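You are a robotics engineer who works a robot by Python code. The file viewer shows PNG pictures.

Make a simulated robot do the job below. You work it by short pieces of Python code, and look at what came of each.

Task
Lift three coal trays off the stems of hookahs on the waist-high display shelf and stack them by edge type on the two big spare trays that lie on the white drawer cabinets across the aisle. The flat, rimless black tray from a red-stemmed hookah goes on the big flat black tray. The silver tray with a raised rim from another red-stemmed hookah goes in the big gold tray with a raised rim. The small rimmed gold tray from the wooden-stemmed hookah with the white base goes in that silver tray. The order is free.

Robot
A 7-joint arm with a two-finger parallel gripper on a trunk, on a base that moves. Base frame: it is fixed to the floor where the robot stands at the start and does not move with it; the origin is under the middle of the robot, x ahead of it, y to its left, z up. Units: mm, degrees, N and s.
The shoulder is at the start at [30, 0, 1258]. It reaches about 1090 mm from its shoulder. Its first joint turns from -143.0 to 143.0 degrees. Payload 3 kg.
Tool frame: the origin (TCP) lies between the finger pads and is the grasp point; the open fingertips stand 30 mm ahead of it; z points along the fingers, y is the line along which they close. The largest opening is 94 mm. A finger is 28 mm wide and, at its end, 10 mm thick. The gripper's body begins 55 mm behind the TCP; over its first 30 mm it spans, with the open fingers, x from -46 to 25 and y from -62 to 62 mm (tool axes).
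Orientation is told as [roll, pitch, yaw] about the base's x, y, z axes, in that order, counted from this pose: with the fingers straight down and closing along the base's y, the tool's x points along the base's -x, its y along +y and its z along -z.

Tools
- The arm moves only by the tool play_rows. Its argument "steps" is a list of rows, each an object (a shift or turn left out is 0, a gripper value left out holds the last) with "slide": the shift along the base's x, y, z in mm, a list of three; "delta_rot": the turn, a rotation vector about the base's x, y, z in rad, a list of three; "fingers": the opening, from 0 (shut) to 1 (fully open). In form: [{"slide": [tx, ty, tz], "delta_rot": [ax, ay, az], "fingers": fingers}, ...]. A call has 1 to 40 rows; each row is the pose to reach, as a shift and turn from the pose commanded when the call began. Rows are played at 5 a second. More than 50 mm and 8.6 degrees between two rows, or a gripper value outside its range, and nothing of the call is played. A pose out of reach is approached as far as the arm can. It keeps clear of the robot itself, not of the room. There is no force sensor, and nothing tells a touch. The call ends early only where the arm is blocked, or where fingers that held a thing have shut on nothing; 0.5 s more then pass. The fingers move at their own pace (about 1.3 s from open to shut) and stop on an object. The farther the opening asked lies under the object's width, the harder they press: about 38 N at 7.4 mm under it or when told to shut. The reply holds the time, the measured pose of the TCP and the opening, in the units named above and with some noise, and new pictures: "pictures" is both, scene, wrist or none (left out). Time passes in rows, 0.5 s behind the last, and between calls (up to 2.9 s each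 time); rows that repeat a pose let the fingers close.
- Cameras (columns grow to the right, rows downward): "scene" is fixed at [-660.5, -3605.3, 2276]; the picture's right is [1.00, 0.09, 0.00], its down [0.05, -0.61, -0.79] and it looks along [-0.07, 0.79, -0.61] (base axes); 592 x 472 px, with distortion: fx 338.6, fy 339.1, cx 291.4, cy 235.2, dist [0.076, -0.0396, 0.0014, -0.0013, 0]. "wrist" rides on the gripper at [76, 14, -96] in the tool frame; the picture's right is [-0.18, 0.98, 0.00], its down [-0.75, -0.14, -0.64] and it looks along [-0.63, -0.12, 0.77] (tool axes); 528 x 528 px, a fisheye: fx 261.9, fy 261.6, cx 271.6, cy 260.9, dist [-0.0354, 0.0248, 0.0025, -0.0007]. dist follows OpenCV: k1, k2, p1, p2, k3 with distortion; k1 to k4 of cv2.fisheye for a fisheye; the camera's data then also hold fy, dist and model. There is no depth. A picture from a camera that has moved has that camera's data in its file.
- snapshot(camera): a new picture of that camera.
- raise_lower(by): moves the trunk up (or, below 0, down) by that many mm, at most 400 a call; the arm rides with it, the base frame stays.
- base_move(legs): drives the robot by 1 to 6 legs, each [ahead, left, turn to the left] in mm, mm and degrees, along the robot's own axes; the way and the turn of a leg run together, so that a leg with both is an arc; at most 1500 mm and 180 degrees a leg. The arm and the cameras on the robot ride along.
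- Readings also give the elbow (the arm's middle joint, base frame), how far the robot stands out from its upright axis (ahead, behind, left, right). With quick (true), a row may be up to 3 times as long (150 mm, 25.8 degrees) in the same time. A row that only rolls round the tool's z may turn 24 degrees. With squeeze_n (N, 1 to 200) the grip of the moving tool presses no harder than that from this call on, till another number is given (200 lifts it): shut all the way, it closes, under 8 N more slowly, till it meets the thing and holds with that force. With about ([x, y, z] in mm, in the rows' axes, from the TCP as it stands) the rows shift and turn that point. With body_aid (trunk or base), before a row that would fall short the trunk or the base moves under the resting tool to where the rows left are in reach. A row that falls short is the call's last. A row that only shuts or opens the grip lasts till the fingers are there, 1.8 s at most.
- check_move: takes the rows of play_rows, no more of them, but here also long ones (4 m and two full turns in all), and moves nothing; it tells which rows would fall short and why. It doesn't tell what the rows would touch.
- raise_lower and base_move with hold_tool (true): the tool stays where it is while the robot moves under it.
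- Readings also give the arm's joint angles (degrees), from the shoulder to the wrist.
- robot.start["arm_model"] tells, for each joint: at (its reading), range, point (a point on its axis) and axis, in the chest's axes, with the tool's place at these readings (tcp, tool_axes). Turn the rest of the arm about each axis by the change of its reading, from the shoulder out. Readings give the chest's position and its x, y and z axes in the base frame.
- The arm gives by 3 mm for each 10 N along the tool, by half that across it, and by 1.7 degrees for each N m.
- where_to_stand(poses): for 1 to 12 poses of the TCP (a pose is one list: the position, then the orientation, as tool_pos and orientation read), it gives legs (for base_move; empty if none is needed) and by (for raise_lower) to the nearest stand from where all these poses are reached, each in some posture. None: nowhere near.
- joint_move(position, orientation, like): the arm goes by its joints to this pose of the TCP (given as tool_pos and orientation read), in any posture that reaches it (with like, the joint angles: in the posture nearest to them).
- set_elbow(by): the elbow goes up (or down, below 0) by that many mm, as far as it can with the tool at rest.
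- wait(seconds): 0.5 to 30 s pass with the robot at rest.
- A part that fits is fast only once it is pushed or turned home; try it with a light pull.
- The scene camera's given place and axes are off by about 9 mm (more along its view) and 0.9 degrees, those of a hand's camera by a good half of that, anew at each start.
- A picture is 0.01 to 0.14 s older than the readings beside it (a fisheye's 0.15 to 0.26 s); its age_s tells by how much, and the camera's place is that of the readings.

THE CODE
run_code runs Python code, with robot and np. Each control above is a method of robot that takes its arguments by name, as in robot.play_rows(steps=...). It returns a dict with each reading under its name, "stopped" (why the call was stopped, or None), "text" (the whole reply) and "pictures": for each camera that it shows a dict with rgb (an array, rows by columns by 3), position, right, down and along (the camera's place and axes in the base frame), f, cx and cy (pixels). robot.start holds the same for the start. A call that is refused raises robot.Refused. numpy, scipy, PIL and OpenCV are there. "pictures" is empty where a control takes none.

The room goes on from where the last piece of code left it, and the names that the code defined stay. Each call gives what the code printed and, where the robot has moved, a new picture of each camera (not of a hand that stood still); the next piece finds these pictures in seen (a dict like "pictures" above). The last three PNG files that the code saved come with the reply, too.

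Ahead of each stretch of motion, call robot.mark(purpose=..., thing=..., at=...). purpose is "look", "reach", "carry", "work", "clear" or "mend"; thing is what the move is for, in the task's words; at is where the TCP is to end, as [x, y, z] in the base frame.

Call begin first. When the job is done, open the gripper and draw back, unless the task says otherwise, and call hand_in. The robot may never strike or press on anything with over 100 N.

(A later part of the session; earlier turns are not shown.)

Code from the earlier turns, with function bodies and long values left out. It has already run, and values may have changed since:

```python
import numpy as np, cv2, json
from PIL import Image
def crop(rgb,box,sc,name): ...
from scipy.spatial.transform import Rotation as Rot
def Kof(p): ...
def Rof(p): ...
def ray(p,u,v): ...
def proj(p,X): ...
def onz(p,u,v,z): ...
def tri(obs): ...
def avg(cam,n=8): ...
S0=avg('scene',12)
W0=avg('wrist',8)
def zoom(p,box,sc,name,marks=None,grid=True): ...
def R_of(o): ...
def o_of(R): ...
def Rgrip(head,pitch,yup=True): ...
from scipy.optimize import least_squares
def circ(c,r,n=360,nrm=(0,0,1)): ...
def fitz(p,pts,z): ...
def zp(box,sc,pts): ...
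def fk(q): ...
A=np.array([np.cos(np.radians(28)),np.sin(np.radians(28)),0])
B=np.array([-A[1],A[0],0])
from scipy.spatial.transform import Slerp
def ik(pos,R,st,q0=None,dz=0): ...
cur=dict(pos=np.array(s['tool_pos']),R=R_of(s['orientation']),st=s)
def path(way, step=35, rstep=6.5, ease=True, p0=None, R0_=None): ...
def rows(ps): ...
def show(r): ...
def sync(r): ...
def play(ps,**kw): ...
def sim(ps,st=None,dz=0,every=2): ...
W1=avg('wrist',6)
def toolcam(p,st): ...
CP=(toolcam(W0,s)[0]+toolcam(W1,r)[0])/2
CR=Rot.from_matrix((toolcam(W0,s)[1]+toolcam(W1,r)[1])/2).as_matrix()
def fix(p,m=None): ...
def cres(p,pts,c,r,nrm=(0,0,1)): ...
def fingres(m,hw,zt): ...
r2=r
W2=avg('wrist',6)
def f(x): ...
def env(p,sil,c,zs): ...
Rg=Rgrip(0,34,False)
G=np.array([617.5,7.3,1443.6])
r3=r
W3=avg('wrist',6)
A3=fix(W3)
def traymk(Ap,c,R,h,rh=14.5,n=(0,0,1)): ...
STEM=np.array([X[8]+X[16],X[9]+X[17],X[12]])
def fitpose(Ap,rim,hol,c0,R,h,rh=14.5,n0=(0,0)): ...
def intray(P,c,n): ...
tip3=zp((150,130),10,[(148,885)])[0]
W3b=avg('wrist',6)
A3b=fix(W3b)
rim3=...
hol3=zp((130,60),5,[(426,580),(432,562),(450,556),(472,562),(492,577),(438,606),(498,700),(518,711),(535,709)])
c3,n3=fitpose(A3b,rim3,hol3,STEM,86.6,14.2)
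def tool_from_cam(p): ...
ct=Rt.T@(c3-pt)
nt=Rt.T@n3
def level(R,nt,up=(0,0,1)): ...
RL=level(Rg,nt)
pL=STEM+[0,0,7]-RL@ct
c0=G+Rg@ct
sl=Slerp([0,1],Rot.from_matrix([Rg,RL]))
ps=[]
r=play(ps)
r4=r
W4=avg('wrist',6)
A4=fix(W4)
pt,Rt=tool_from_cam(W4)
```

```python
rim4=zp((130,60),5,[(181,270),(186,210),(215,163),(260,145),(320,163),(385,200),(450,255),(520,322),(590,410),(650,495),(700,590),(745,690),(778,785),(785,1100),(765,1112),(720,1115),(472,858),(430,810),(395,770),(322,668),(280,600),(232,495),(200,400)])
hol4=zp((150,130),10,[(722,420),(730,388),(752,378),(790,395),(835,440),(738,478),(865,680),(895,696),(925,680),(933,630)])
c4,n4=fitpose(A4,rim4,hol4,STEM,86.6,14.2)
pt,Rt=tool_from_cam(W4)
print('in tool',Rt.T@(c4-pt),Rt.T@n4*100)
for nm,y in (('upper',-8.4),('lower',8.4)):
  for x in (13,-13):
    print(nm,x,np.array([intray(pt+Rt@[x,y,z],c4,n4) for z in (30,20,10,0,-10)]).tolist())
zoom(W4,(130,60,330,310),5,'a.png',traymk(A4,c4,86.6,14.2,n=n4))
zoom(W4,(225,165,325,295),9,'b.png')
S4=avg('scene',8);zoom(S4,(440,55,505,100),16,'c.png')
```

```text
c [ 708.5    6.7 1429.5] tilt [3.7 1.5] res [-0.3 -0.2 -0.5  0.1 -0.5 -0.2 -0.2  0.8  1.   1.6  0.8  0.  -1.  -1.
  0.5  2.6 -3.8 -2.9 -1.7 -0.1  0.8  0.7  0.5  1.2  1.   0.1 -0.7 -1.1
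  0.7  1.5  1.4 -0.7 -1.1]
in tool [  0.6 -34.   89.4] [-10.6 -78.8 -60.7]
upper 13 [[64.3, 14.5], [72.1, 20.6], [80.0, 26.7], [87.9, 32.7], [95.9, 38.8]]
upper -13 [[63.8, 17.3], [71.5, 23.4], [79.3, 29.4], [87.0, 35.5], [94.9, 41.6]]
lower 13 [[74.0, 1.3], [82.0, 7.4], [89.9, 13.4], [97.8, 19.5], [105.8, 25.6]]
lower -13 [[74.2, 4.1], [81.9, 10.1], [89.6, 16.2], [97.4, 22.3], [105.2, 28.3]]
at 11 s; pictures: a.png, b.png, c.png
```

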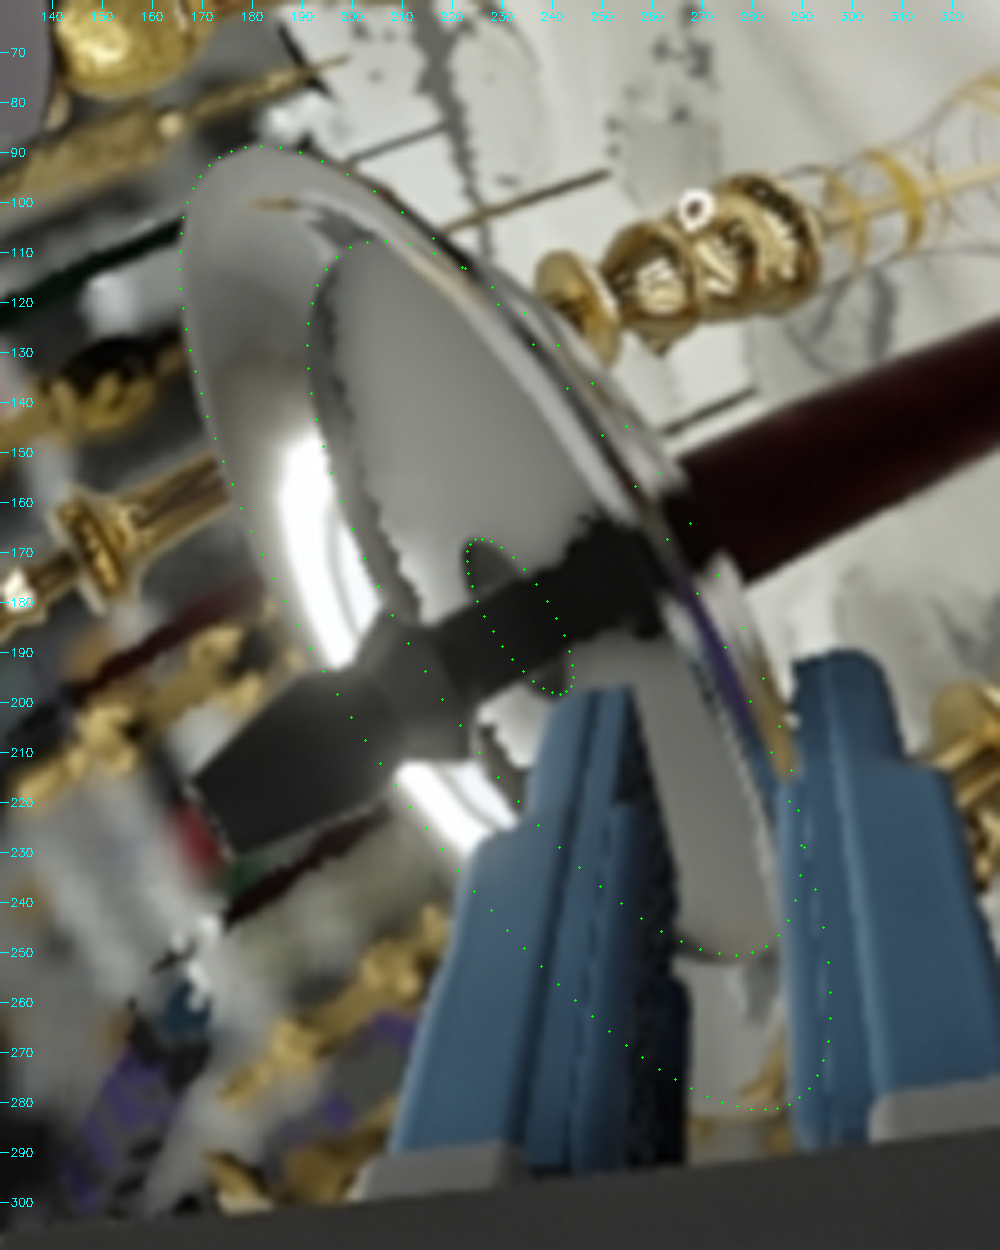

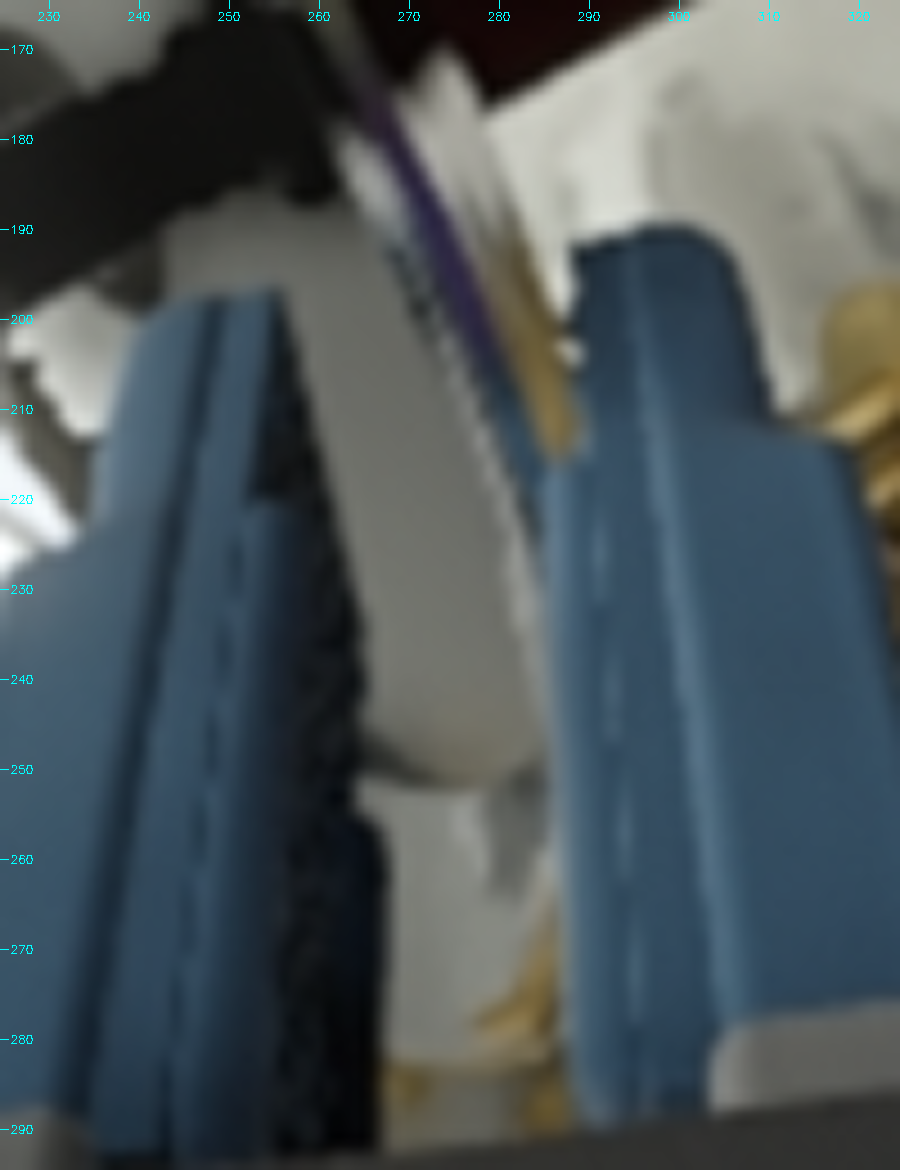

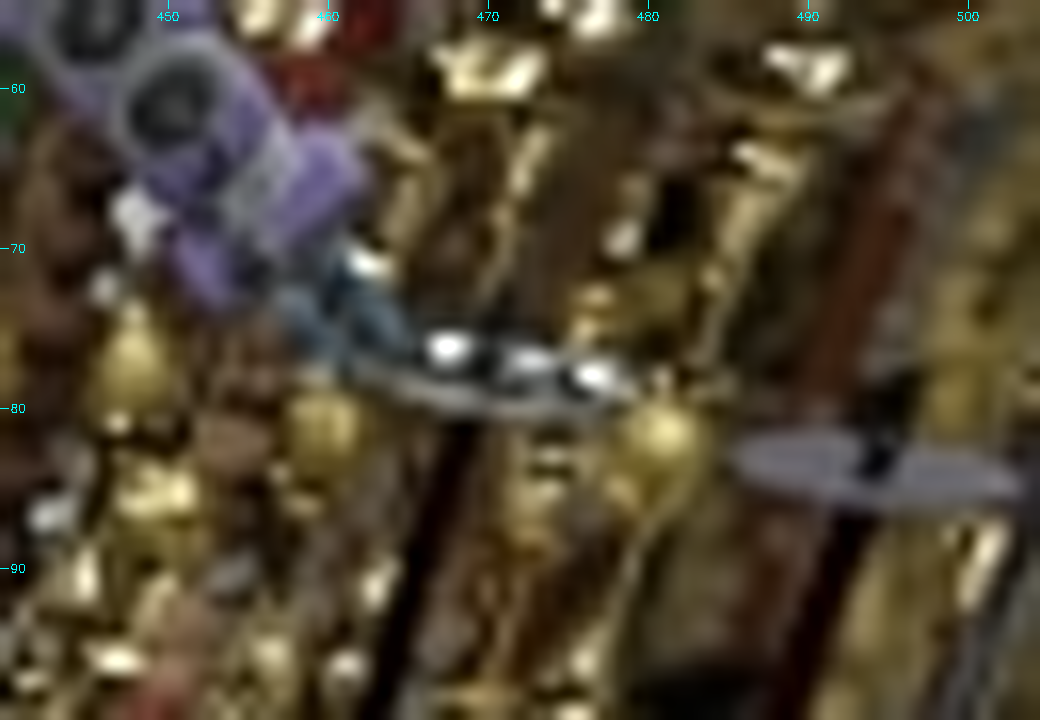

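```python
R2=Rgrip(0,0,False);G2=np.array([627.,7.0,1434.6])
robot.mark(purpose='mend',thing='silver tray with a raised rim',at=list(G2))
piv=np.array([0,0,20.]);a0=cur['pos']+cur['R']@piv;a1=G2+R2@piv
sl=Slerp([0,1],Rot.from_matrix([cur['R'],R2]));ps=[(cur['pos'],cur['R'],0.42)]
for t in (.08,.22,.38,.54,.70,.84,.95,1):
    R=sl(t).as_matrix();a=a0+(a1-a0)*np.array([t**1.5,t,t**.7]);ps.append((a-R@piv,R,0.42))
# 2D clearance to a solid puck
from matplotlib.path import Path as MP
```

```text
Traceback (most recent call last):
  File "code21", line 9, in <module>
    from matplotlib.path import Path as MP
ModuleNotFoundError: No module named 'matplotlib'
at 11 s; pictures: none, as the robot has not moved
```

```python
puck=np.array([[0,-1.5],[68,-1.5],[78,6],[86.6,13],[86.6,14.4],[0,14.4]],np.float32)
for p,R,f_ in ps:
    out=[]
    for y in (-19.7,19.7):
        out.append(min(-cv2.pointPolygonTest(puck,tuple(map(float,intray(p+R@[x,y,z],np.array([708.5,7,1428]),np.array([0,0,1.])))),True) for x in (-13,0,13) for z in range(-20,31,2)))
    print(p,np.round(out,1))
print(robot.check_move(steps=rows(ps+[(G2+[0,0,45],R2,None),(G2+[0,0,90],R2,None)]))['text']);sim(ps,every=4)
```

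```text
[ 619.8    6.3 1462.3] [13.6  5.2]
[ 619.3    6.4 1458.9] [12.4  7. ]
[ 619.1    6.5 1454.7] [12.   7.5]
[ 619.6    6.7 1450.4] [12.   7.3]
[ 620.7    6.8 1446.2] [12.1  7.6]
[ 622.4    6.9 1442.1] [12.1  8.4]
[ 624.3    7.  1438.6] [12.1  9.6]
[ 626.1    7.  1435.8] [12.  10.9]
[ 627.     7.  1434.6] [11.9 11.6]
would fall short: row 9 (row 9: joint 4 at its end (1 is at the shoulder); short by 3.0 mm and 4.0 degrees; another posture of the arm reaches the last pose; with body_aid the robot looks for a place from which the rows are in reach)
0 [ 619.8    6.3 1462.3] [ -1.2  11.9   4.8  19.6   3.5   5.8 -98.3] 0.0 elbow [ 339.9  -23.7 1770.1] wrist [ 473.9   -3.3 1591.4]
4 [ 620.7    6.8 1446.2] [ -7.1  14.5   9.6  22.8  -5.4  -8.7 -98.3] 0.0 elbow [ 376.   -31.6 1723.2] wrist [ 436.5    3.6 1510.1]
8 [ 627.     7.  1434.6] [-10.9  18.2  12.2  22.9 -10.9 -18.9 -97.9] 0.0 elbow [ 416.5  -23.8 1656.3] wrist [ 432.     7.1 1434.6]
at 11 s; pictures: scene, wrist
```

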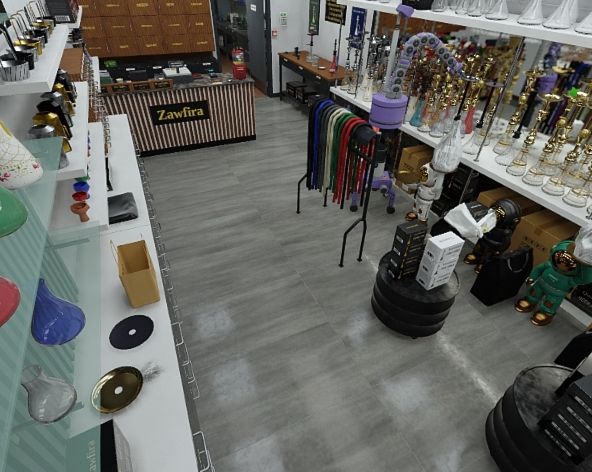

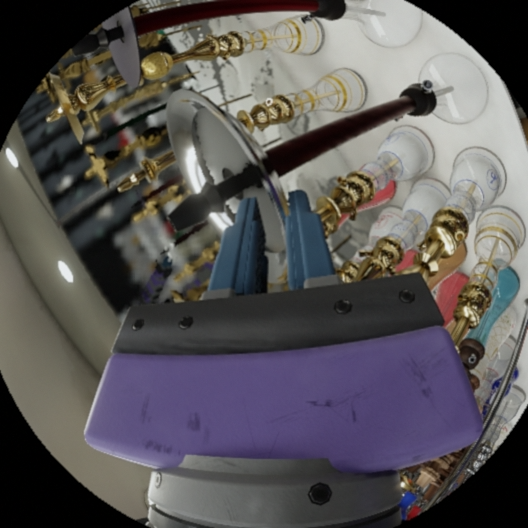

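```python
for rr in (r2,r4):
    P,t,Rt=fk(rr['joint angles']);print(t+rr['chest position'],rr['tool_pos'],P[3]+rr['chest position'],rr['elbow'])
psA=ps[:4];psB=ps[4:]
r=play(psA)
r=robot.raise_lower(by=-220,hold_tool=True);show(r);cur['st']=r
print(cur['pos'],o_of(cur['R']))
W5=avg('wrist',6);A5=fix(W5)
zoom(W5,(130,60,330,310),5,'a.png',traymk(A5,[708.6,7.3,1428],86.6,14.2)+list(proj(A5,circ(STEM+[0,0,20],12.5,30)))+list(proj(A5,STEM+[0,0,57.8])))
print(robot.check_move(steps=rows(psB+[(G2+[0,0,45],R2,None),(G2+[0,0,90],R2,None)]))['text'])
```

```text
[ 384.5   20.6 1546.6] [599.0, 5.5, 1453.7] [ 161.5    5.6 1867.3] [236.6, -3.3, 1741.6]
[ 433.7   24.8 1529.2] [618.2, 6.5, 1462.2] [ 189.7   -4.7 1858.5] [257.5, -13.9, 1750.2]
{'stopped': None, 'time_s': 13.2, 'tool_pos': [618.1, 6.7, 1451.2], 'orientation': [-64.1, -2.7, 90.3], 'width': 39.9, 'joint angles': [-1.0, 3.4, 4.2, 32.9, 3.9, -8.7, -98.8], 'elbow': [255.6, -20.7, 1725.5], 'robot x, y, heading': [2.1, -0.7, -0.1], 'trunk travel left (down, up)': [-350.0, 40.0], 'stands out': [660.0, 293.0, 271.0, 265.0]}
err [-1.5  0.   0.8] [-0.2  0.1  0.1]
{'stopped': None, 'time_s': 17.1, 'tool_pos': [618.9, 6.0, 1451.8], 'orientation': [-64.3, -2.9, 90.1], 'width': 39.9, 'joint angles': [1.0, 0.4, -0.8, 23.8, 8.8, 6.4, -94.9], 'elbow': [181.7, 7.1, 1588.5], 'robot x, y, heading': [2.1, -0.7, -0.1], 'trunk travel left (down, up)': [-130.0, 260.0], 'stands out': [659.0, 293.0, 271.0, 265.0]}
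[ 619.6    6.7 1450.4] [-64.2  -2.9  90.2]
every row is in reach
at 17 s; pictures: scene, wrist, a.png
```

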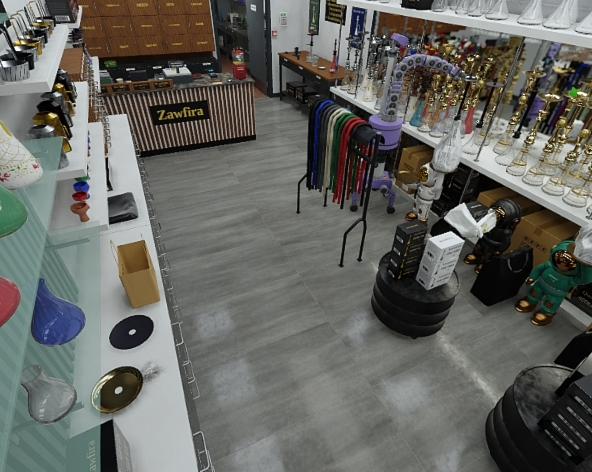

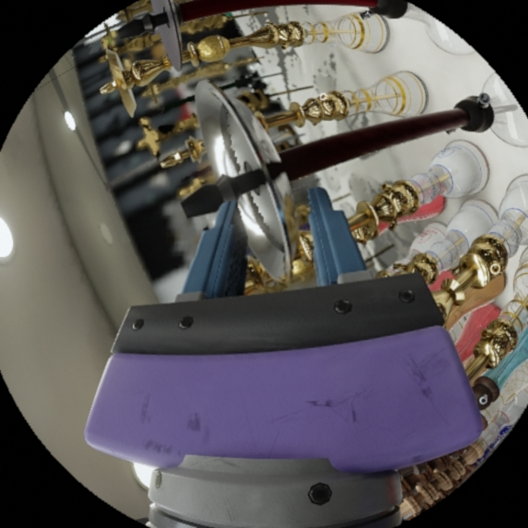

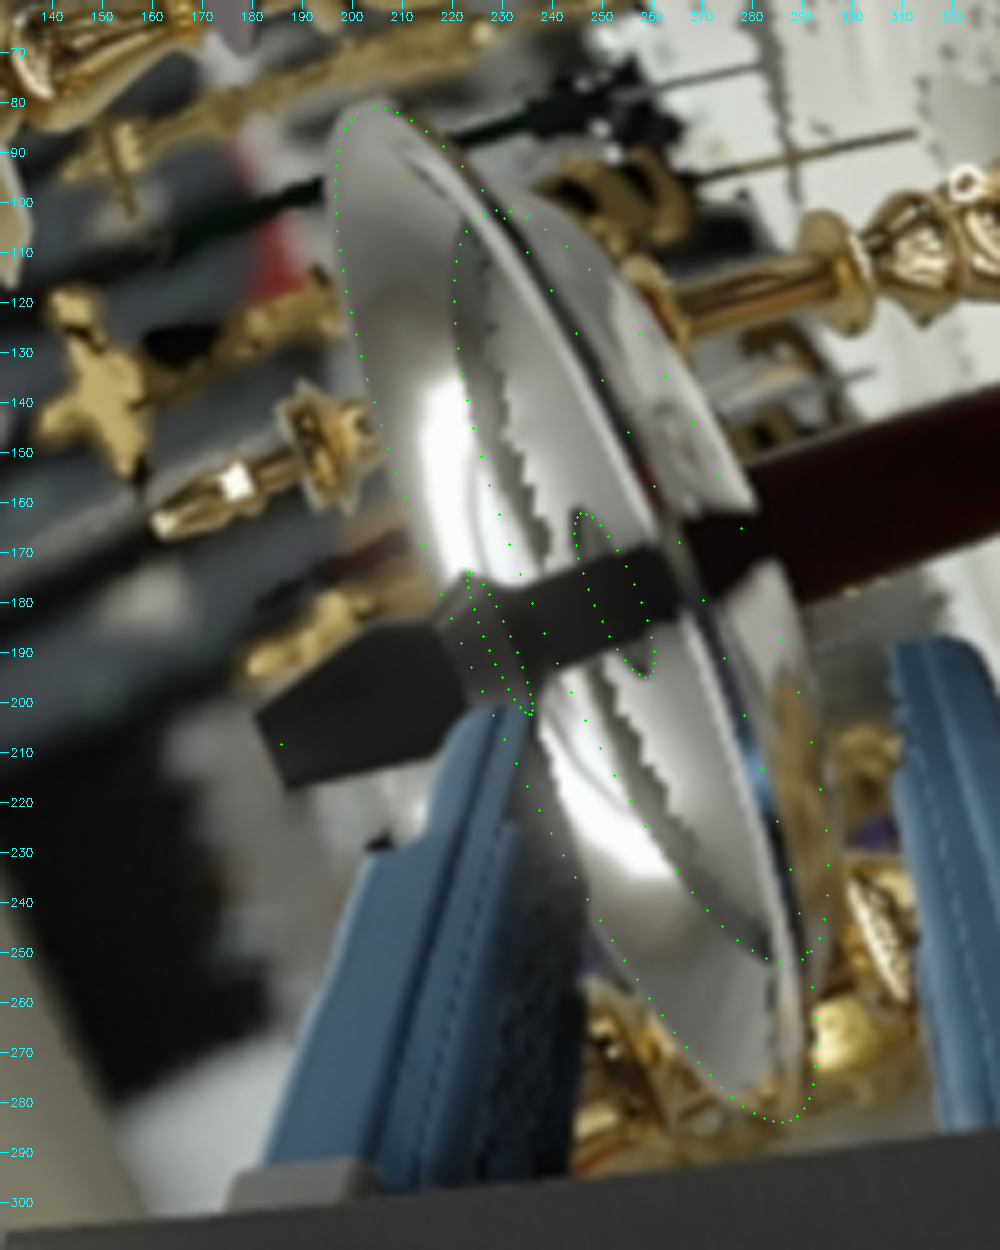

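```python
r=play(psB+[(G2,R2,0.0)]);r6=r
W6=avg('wrist',6);A6=fix(W6)
zoom(W6,(190,50,390,300),5,'a.png',traymk(A6,[708.6,7.3,1428],86.6,14.2)+list(proj(A6,circ(STEM+[0,0,20],12.5,30)))+list(proj(A6,STEM+[0,0,57.8])))
```

```text
{'stopped': None, 'time_s': 19.0, 'tool_pos': [627.5, 8.3, 1435.1], 'orientation': [-89.8, 0.0, 90.0], 'width': 16.5, 'joint angles': [-2.1, -0.1, 2.0, 31.1, 3.4, -11.5, -96.8], 'elbow': [193.5, -6.1, 1552.5], 'robot x, y, heading': [2.1, -0.7, -0.1], 'trunk travel left (down, up)': [-130.0, 260.0], 'stands out': [656.0, 293.0, 271.0, 265.0]}
err [0.5 1.3 0.5] [-0.   0.2 -0. ]
at 19 s; pictures: scene, wrist, a.png
```

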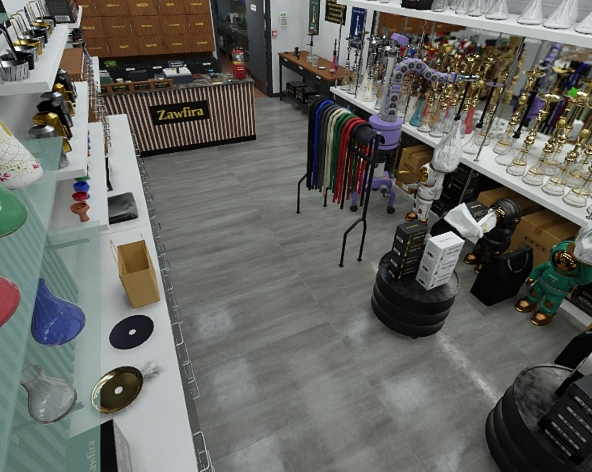

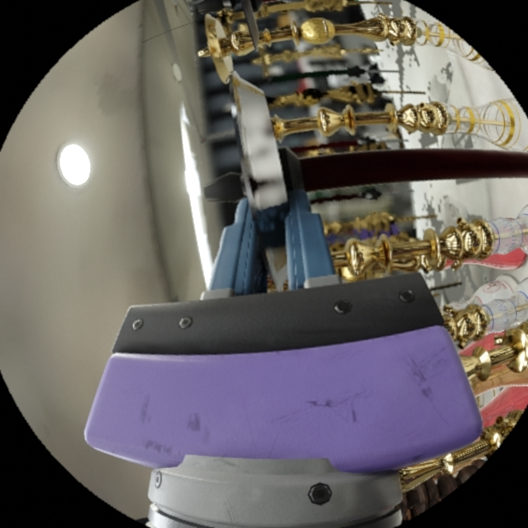

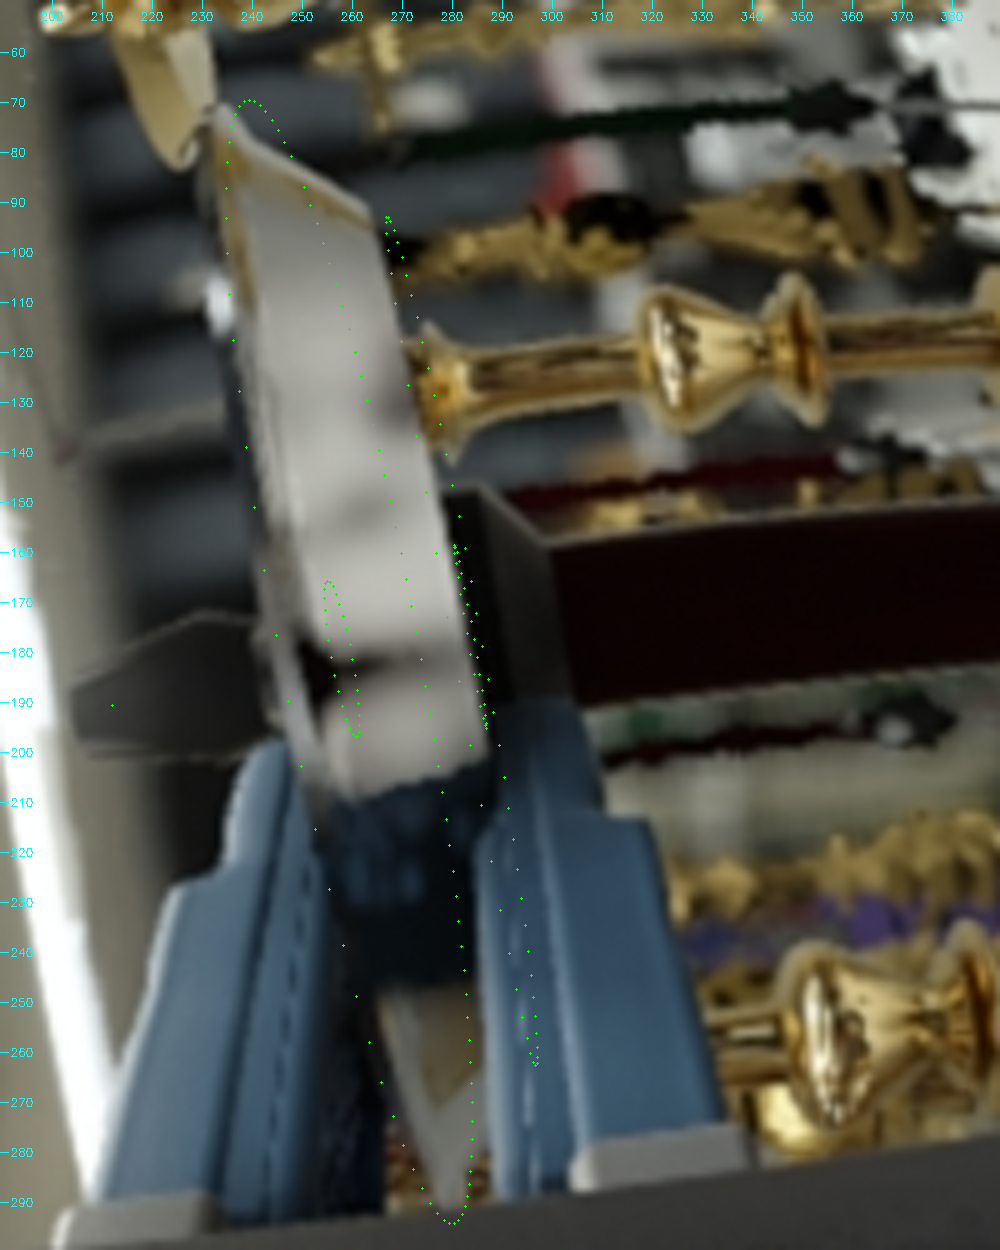

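```python
robot.mark(purpose='carry',thing='silver tray with a raised rim',at=list(G2+[0,0,85]))
r=play([(G2+[0,-0.5*z/34,z],R2,None) for z in (4,10,16,22,28,34)]);r7=r
W7=avg('wrist',6);A7=fix(W7)
zoom(W7,(190,50,390,300),5,'a.png',traymk(A6,[708.6,7.3,1428],86.6,14.2)+list(proj(A7,circ(STEM+[0,0,20],12.5,30)))+list(proj(A7,circ(STEM+[0,0,-2],22,30)))+list(proj(A7,STEM+[0,0,57.8])))
```

```text
{'stopped': None, 'time_s': 20.7, 'tool_pos': [626.2, 6.1, 1468.7], 'orientation': [-90.2, -0.1, 90.1], 'width': 16.5, 'joint angles': [-1.8, -0.4, 1.4, 29.7, 3.7, -9.3, -96.0], 'elbow': [183.9, -2.3, 1563.2], 'robot x, y, heading': [2.1, -0.7, -0.1], 'trunk travel left (down, up)': [-130.0, 260.0], 'stands out': [657.0, 293.0, 271.0, 265.0]}
err [-0.8 -0.4  0.1] [ 0.1 -0.2  0.1]
at 21 s; pictures: scene, wrist, a.png
```

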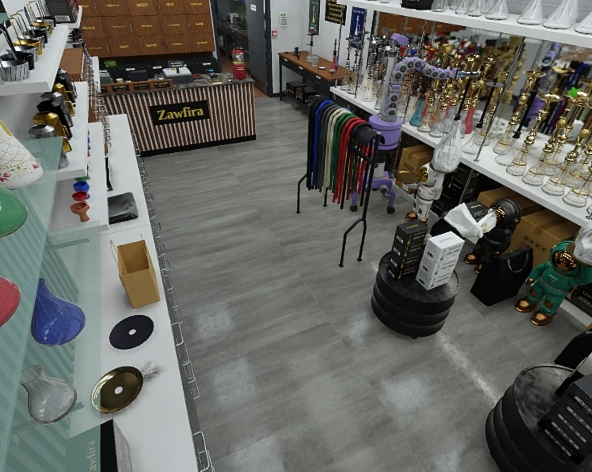

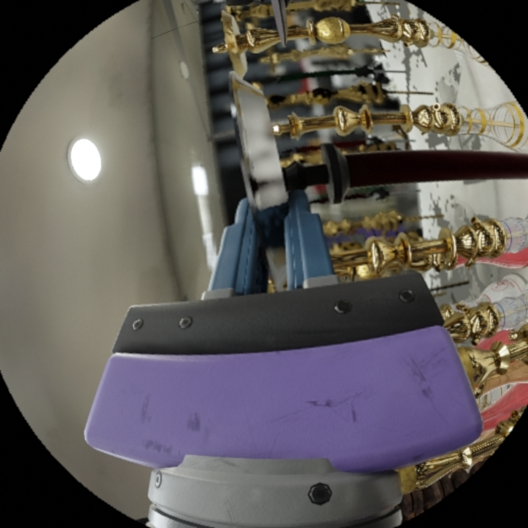

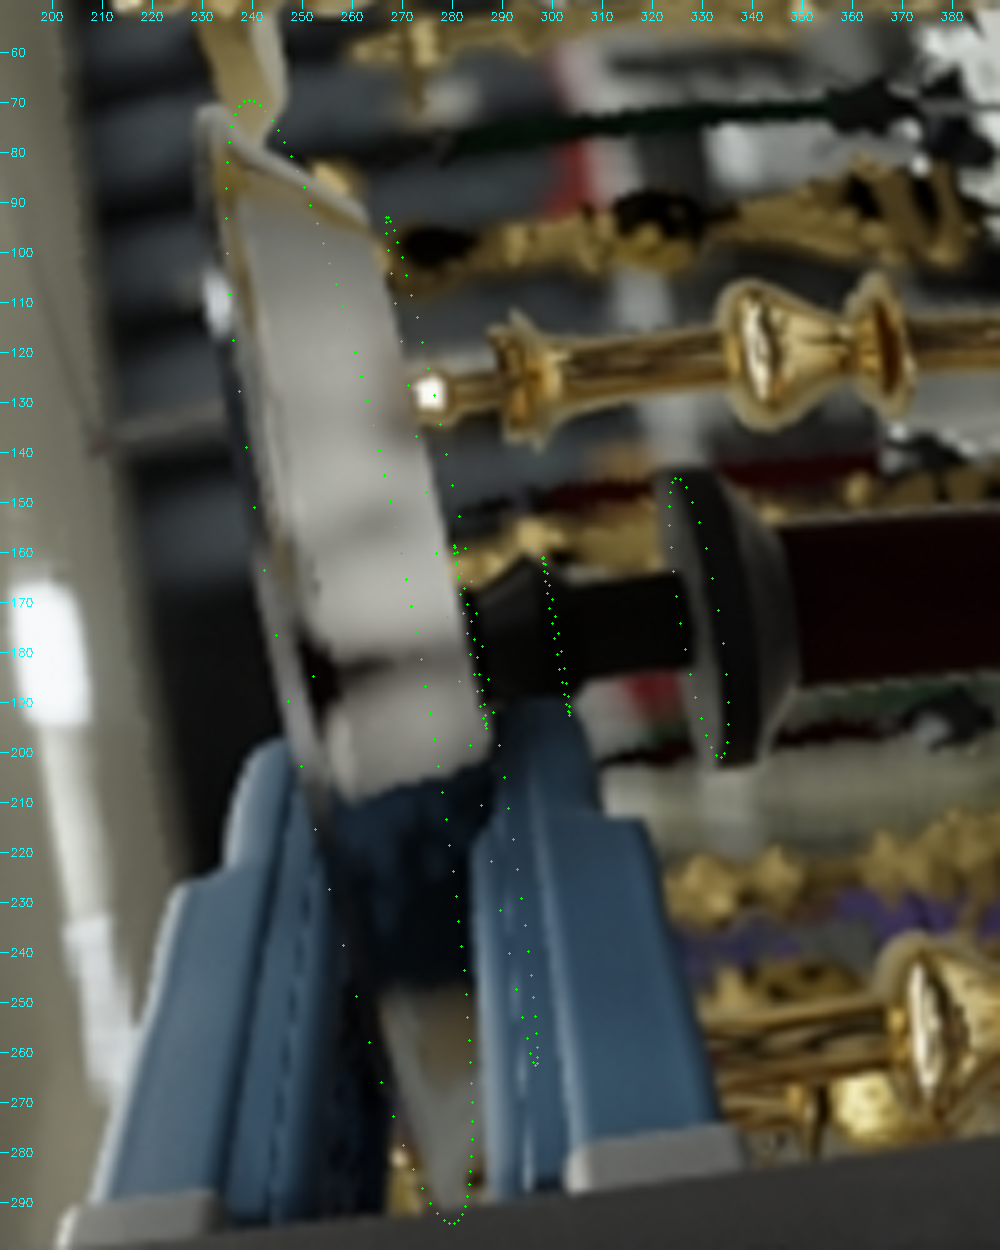

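```python
A0=fix(W0);A1=fix(W1);A2=fix(W2)
def ab(P): P=np.array(P,float);return np.array([P[:2]@A[:2],P[:2]@B[:2]]+list(P[2:]))
def xy(a,b,z=0): return a*A+b*B+[0,0,z]
print('valve2',tri([(A0,320.1,233.4),(A1,332.1,8.9)]),'stem2',tri([(A0,317.6,198.4),(A1,391.6,32.9)]))
print('logo',tri([(A0,422.6,116.6),(A1,479.6,185.4)]))
zoom(W0,(0,0,264,220),5,'a.png')
zoom(W0,(264,0,480,110),6,'b.png')
S7=avg('scene',10)
zoom(S7,(240,40,440,240),6,'c.png')
```

```text
valve2 (array([ 824.6, -212.4, 1099.9]), [0.5, 0.5]) stem2 (array([ 859.6, -185. ,  830.1]), [1.7, 1.7])
logo (array([569.4, 184.8, 893.3]), [1.2, 1.2])
at 21 s; pictures: a.png, b.png, c.png
```

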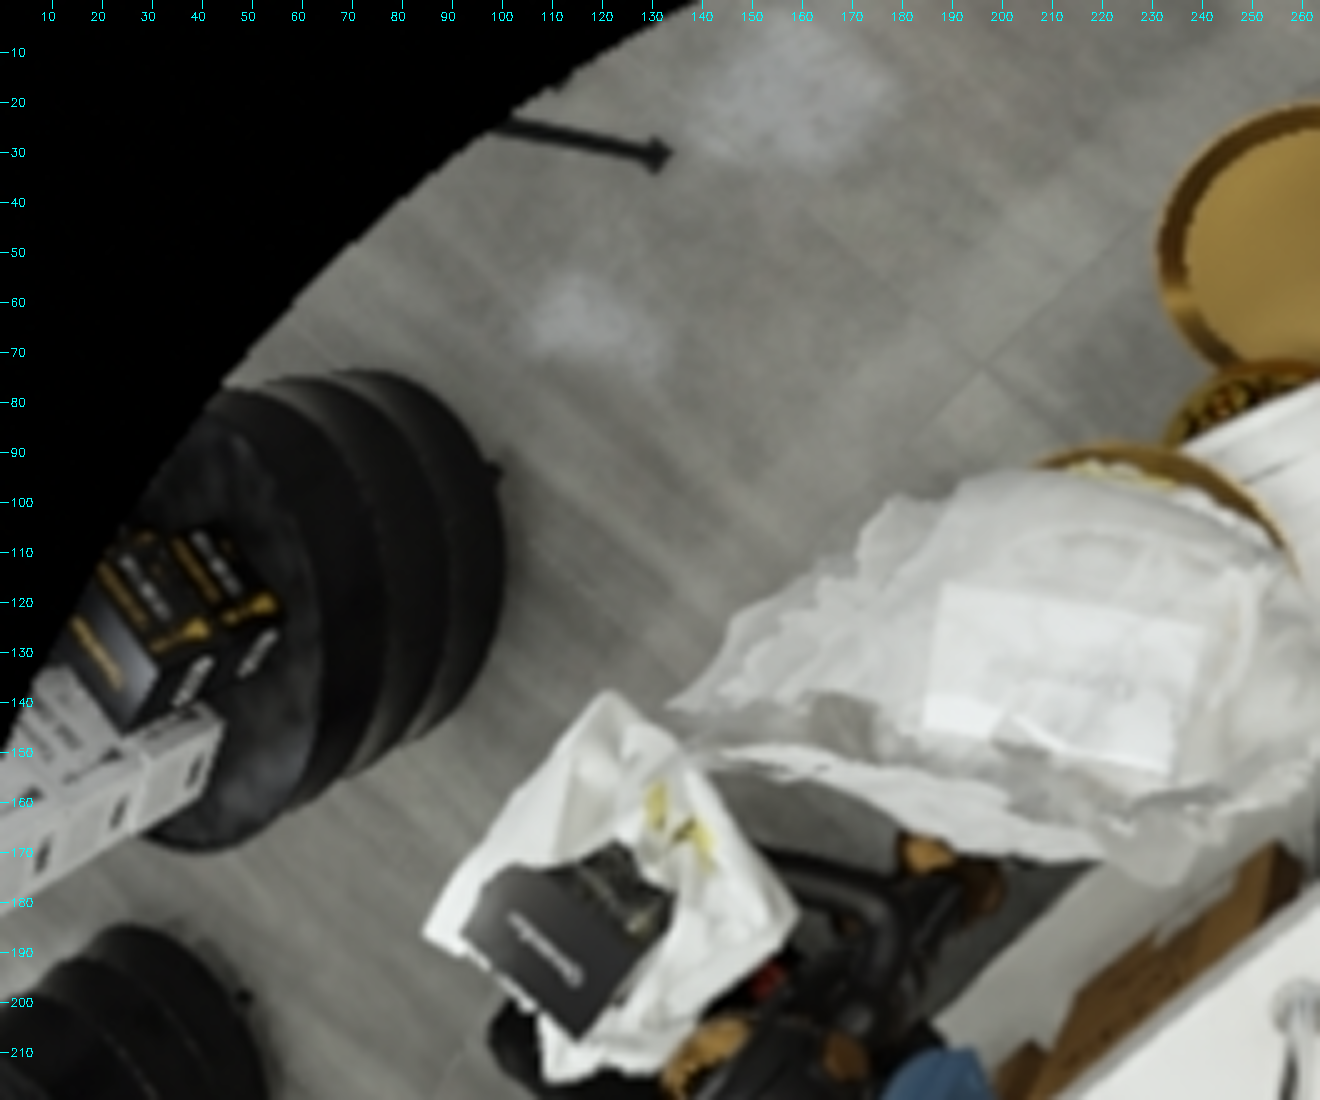

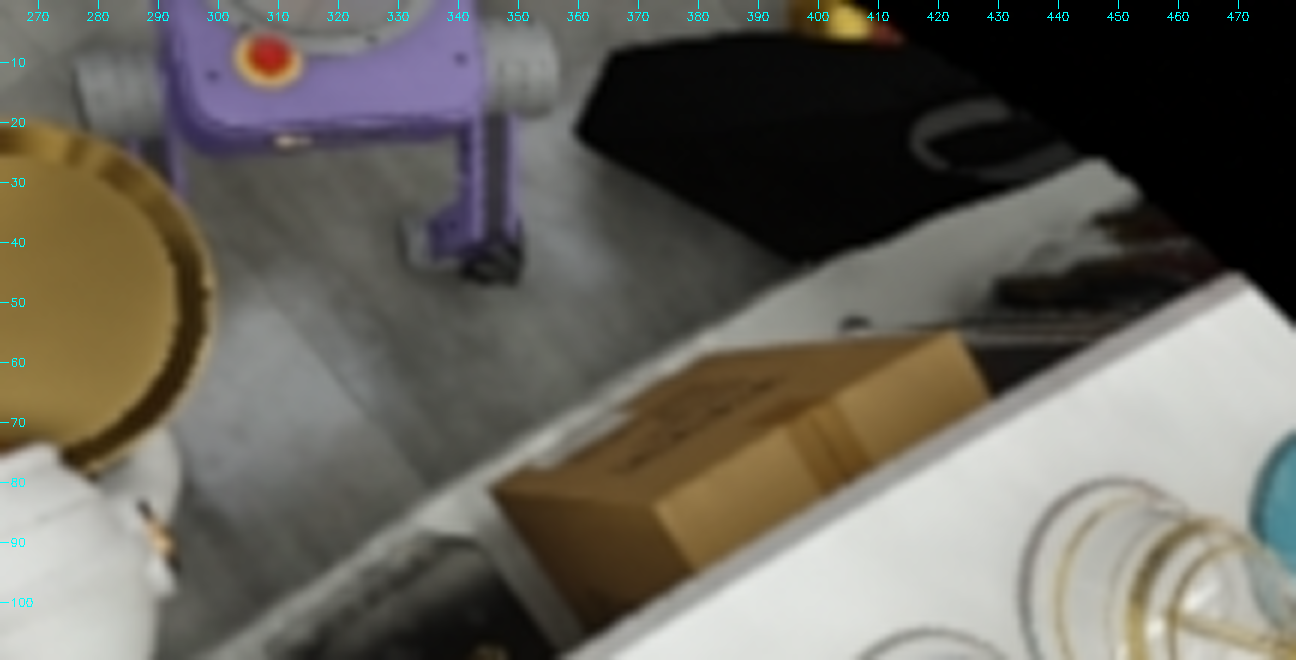

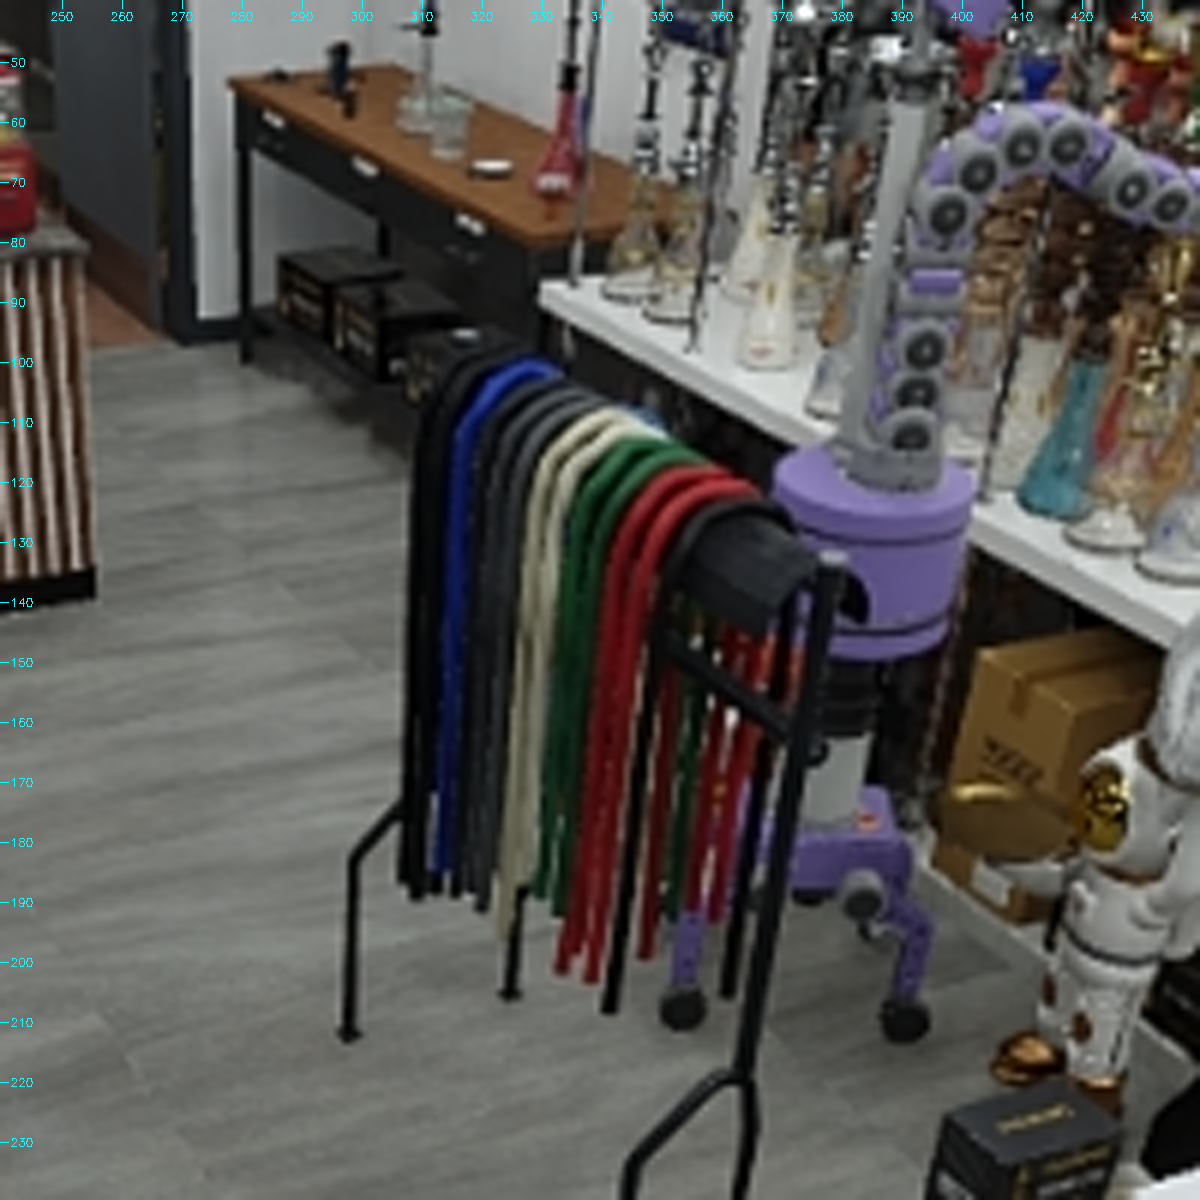

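```python
foot=onz(A0,131,30.3,0);print('foot',foot)
kn=[([708.6,7.3,1440],(470.2,77.8),2),(foot,(359,259.6),1),([824.6,-212.4,1099.9],(477.2,121.0),1.5),([569.4,184.8,893.3],(434,128),1),([860,-185,1428],(494,83.6),.5)]
v1=tri([(A0,388.8,174),(A1,407.9,93.9)])[0];kn.append((v1,(455.3,113.5),1.5))
def f(m):
    Sx=fix(S0,m)
    return np.concatenate([m[:3]/9,m[3:]/.7]+[w*(proj(Sx,P)[0]-uv) for P,uv,w in kn])
o=least_squares(f,np.zeros(6));print(o.x,o.fun);SM=o.x;SC=fix(S0,SM)
for n,(u,v) in dict(rack1=(297.7,211.7),rack2=(324.5,205.2),rack3=(340.5,265.3),rack4=(359,259.6),counterR=(256,139),tirebottom=(414,337.5),wheel1=(353,211),wheel2=(390,213),astro=(411,220)).items():
    P=onz(SC,u,v,0);print(n,P,ab(P))
P=tri([(SC,475.6,160),(A0,260.2,201.5)]);print('pole',P,ab(P[0]))
ZS=P[0][2]
for n,(u,v) in dict(pole0=(335,86.5),pole1=(354.5,97.5),pole2=(403.5,122.5),edge0=(329.5,87),edge4=(590,226),white=(411,120),teal=(415.5,123)).items():
    P=onz(SC,u,v,ZS);print(n,P,ab(P))
P=tri([(SC,403.5,122.5),(A1,517.5,314.5)]);print('pole2',P,ab(P[0]),onz(A1,517.5,314.5,ZS))
for n,(u,v) in dict(bag1=(359.5,21.5),bag2=(365.5,8),bag3=(397,43),yel=(404,4),tire=(75,74),tire2=(100,110)).items():
    P=onz(A0,u,v,0);print(n,P,ab(P))
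for z in (300,400): print('baghandle',ab(onz(A0,425,22,z)),ab(onz(A0,419,8,z)))
P=tri([(SC,458,120),(A0,134,143)]);print('white bag top',P,ab(P[0]))
P=tri([(SC,407,176),(A0,265,50)]);print('astro tray',P,ab(P[0]))
for nm,(u,v),a in (('rack near top',(378,132),-680),('rack far top',(323,98),-700)):
    d=ray(SC,u,v);o_=SC['position'];t=(a-o_@A)/(d@A);print(nm,ab(o_+t*d))
def ortho(p,z,a0,a1,b0,b1,res,name):
    aa,bb=np.meshgrid(np.arange(a0,a1,res),np.arange(b1,b0,-res))
    P=aa.reshape(-1,1)*A+bb.reshape(-1,1)*B+[0,0,z]
    uv=proj(p,P);c=(P-p['position'])@Rof(p).T
    bad=(c[:,2]<=0)|(np.hypot(c[:,0],c[:,1])>c[:,2]*(1.25 if p['model']!='fisheye' else 3));uv[bad]=-9
    im=cv2.remap(p['rgb'],uv[:,0].reshape(aa.shape).astype(np.float32),uv[:,1].reshape(aa.shape).astype(np.float32),cv2.INTER_CUBIC)
    st=500 if res>2 else 100
    for a in range(int(np.ceil(a0/st))*st,a1,st):
        x=int((a-a0)/res);im[::4,x]=(0,255,255);cv2.putText(im,str(a),(x+2,12),0,.4,(0,255,255))
    for b in range(int(np.ceil(b0/st))*st+st*(b0%st==0),b1,st):
        y=int((b1-b)/res);im[y,::4]=(0,255,255);cv2.putText(im,str(b),(2,y-2),0,.4,(0,255,255))
    Image.fromarray(im).save(name)
ortho(SC,0,-2800,900,-3000,2000,4,'a.png')
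ortho(A0,0,-1200,900,-2000,1000,3,'b.png')
```

```text
foot [ -188.  -1044.8     0. ]
[ 0.8  1.8 -0.4  0.6 -0.3  0.3] [ 0.1  0.2 -0.   0.8 -0.4  0.5 -0.7 -1.8  0.7 -0.4  0.5  1.4 -0.3 -0.8
 -0.   0.3  0.2  1.9]
rack1 [-864.6 -270.7    0. ] [-890.5  166.9    0. ]
rack2 [-548.6  -97.7    0. ] [-530.3  171.3    0. ]
rack3 [ -380.2 -1152.7     0. ] [-876.9 -839.3    0. ]
rack4 [ -195.2 -1051.6     0. ] [-666.  -836.8    0. ]
counterR [-1721.5  1810.7     0. ] [-669.9 2406.9    0. ]
tirebottom [  167.  -1914.8     0. ] [ -751.4 -1769.1     0. ]
wheel1 [-208.3 -190.7    0. ] [-273.5  -70.6    0. ]
wheel2 [ 223.5 -190.7    0. ] [ 107.8 -273.3    0. ]
astro [ 442.  -311.6    0. ] [ 244.  -482.6    0. ]
pole (array([ 853.1, -393.3,  798.5]), [1.3, 1.3]) [ 568.6 -747.8  798.5]
pole0 [-470.9 2044.5  798.5] [ 544.  2026.3  798.5]
pole1 [-199.2 1513.3  798.5] [ 534.6 1429.6  798.5]
pole2 [332.6 573.5 798.5] [562.9 350.2 798.5]
edge0 [-555.9 2008.5  798.5] [ 452.1 2034.4  798.5]
edge4 [ 1302.  -1418.6   798.5] [  483.6 -1863.8   798.5]
white [436.5 666.2 798.5] [698.1 383.3 798.5]
teal [471.3 567.9 798.5] [682.7 280.1 798.5]
pole2 (array([321.1, 548.7, 810.5]), [6.0, 6.0]) [541.2 333.7 810.5] [313.8 563.2 798.5]
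bag1 [ 98.3 309.7   0. ] [232.2 227.3   0. ]
bag2 [  6.9 361.7   0. ] [175.9 316.1   0. ]
bag3 [235.7 538.3   0. ] [460.8 364.7   0. ]
yel [-36.2 622.    0. ] [260.  566.2   0. ]
tire [ -111.4 -1564.1     0. ] [ -832.7 -1328.7     0. ]
tire2 [  239.8 -1456.1     0. ] [ -471.9 -1398.3     0. ]
baghandle [390.6 443.7 300. ] [310.6 455.9 300. ]
baghandle [380.6 379.7 400. ] [306.4 391.  400. ]
white bag top (array([ 489.9, -543.3, 1222.7]), [25.1, 25.1]) [ 177.5 -709.7 1222.7]
astro tray (array([ 290.3, -271.6,  533.6]), [1.3, 1.3]) [ 128.8 -376.   533.6]
rack near top [-680.  -808.8 1289. ]
rack far top [-700.    70.1 1299. ]
at 21 s; pictures: a.png, b.png
```

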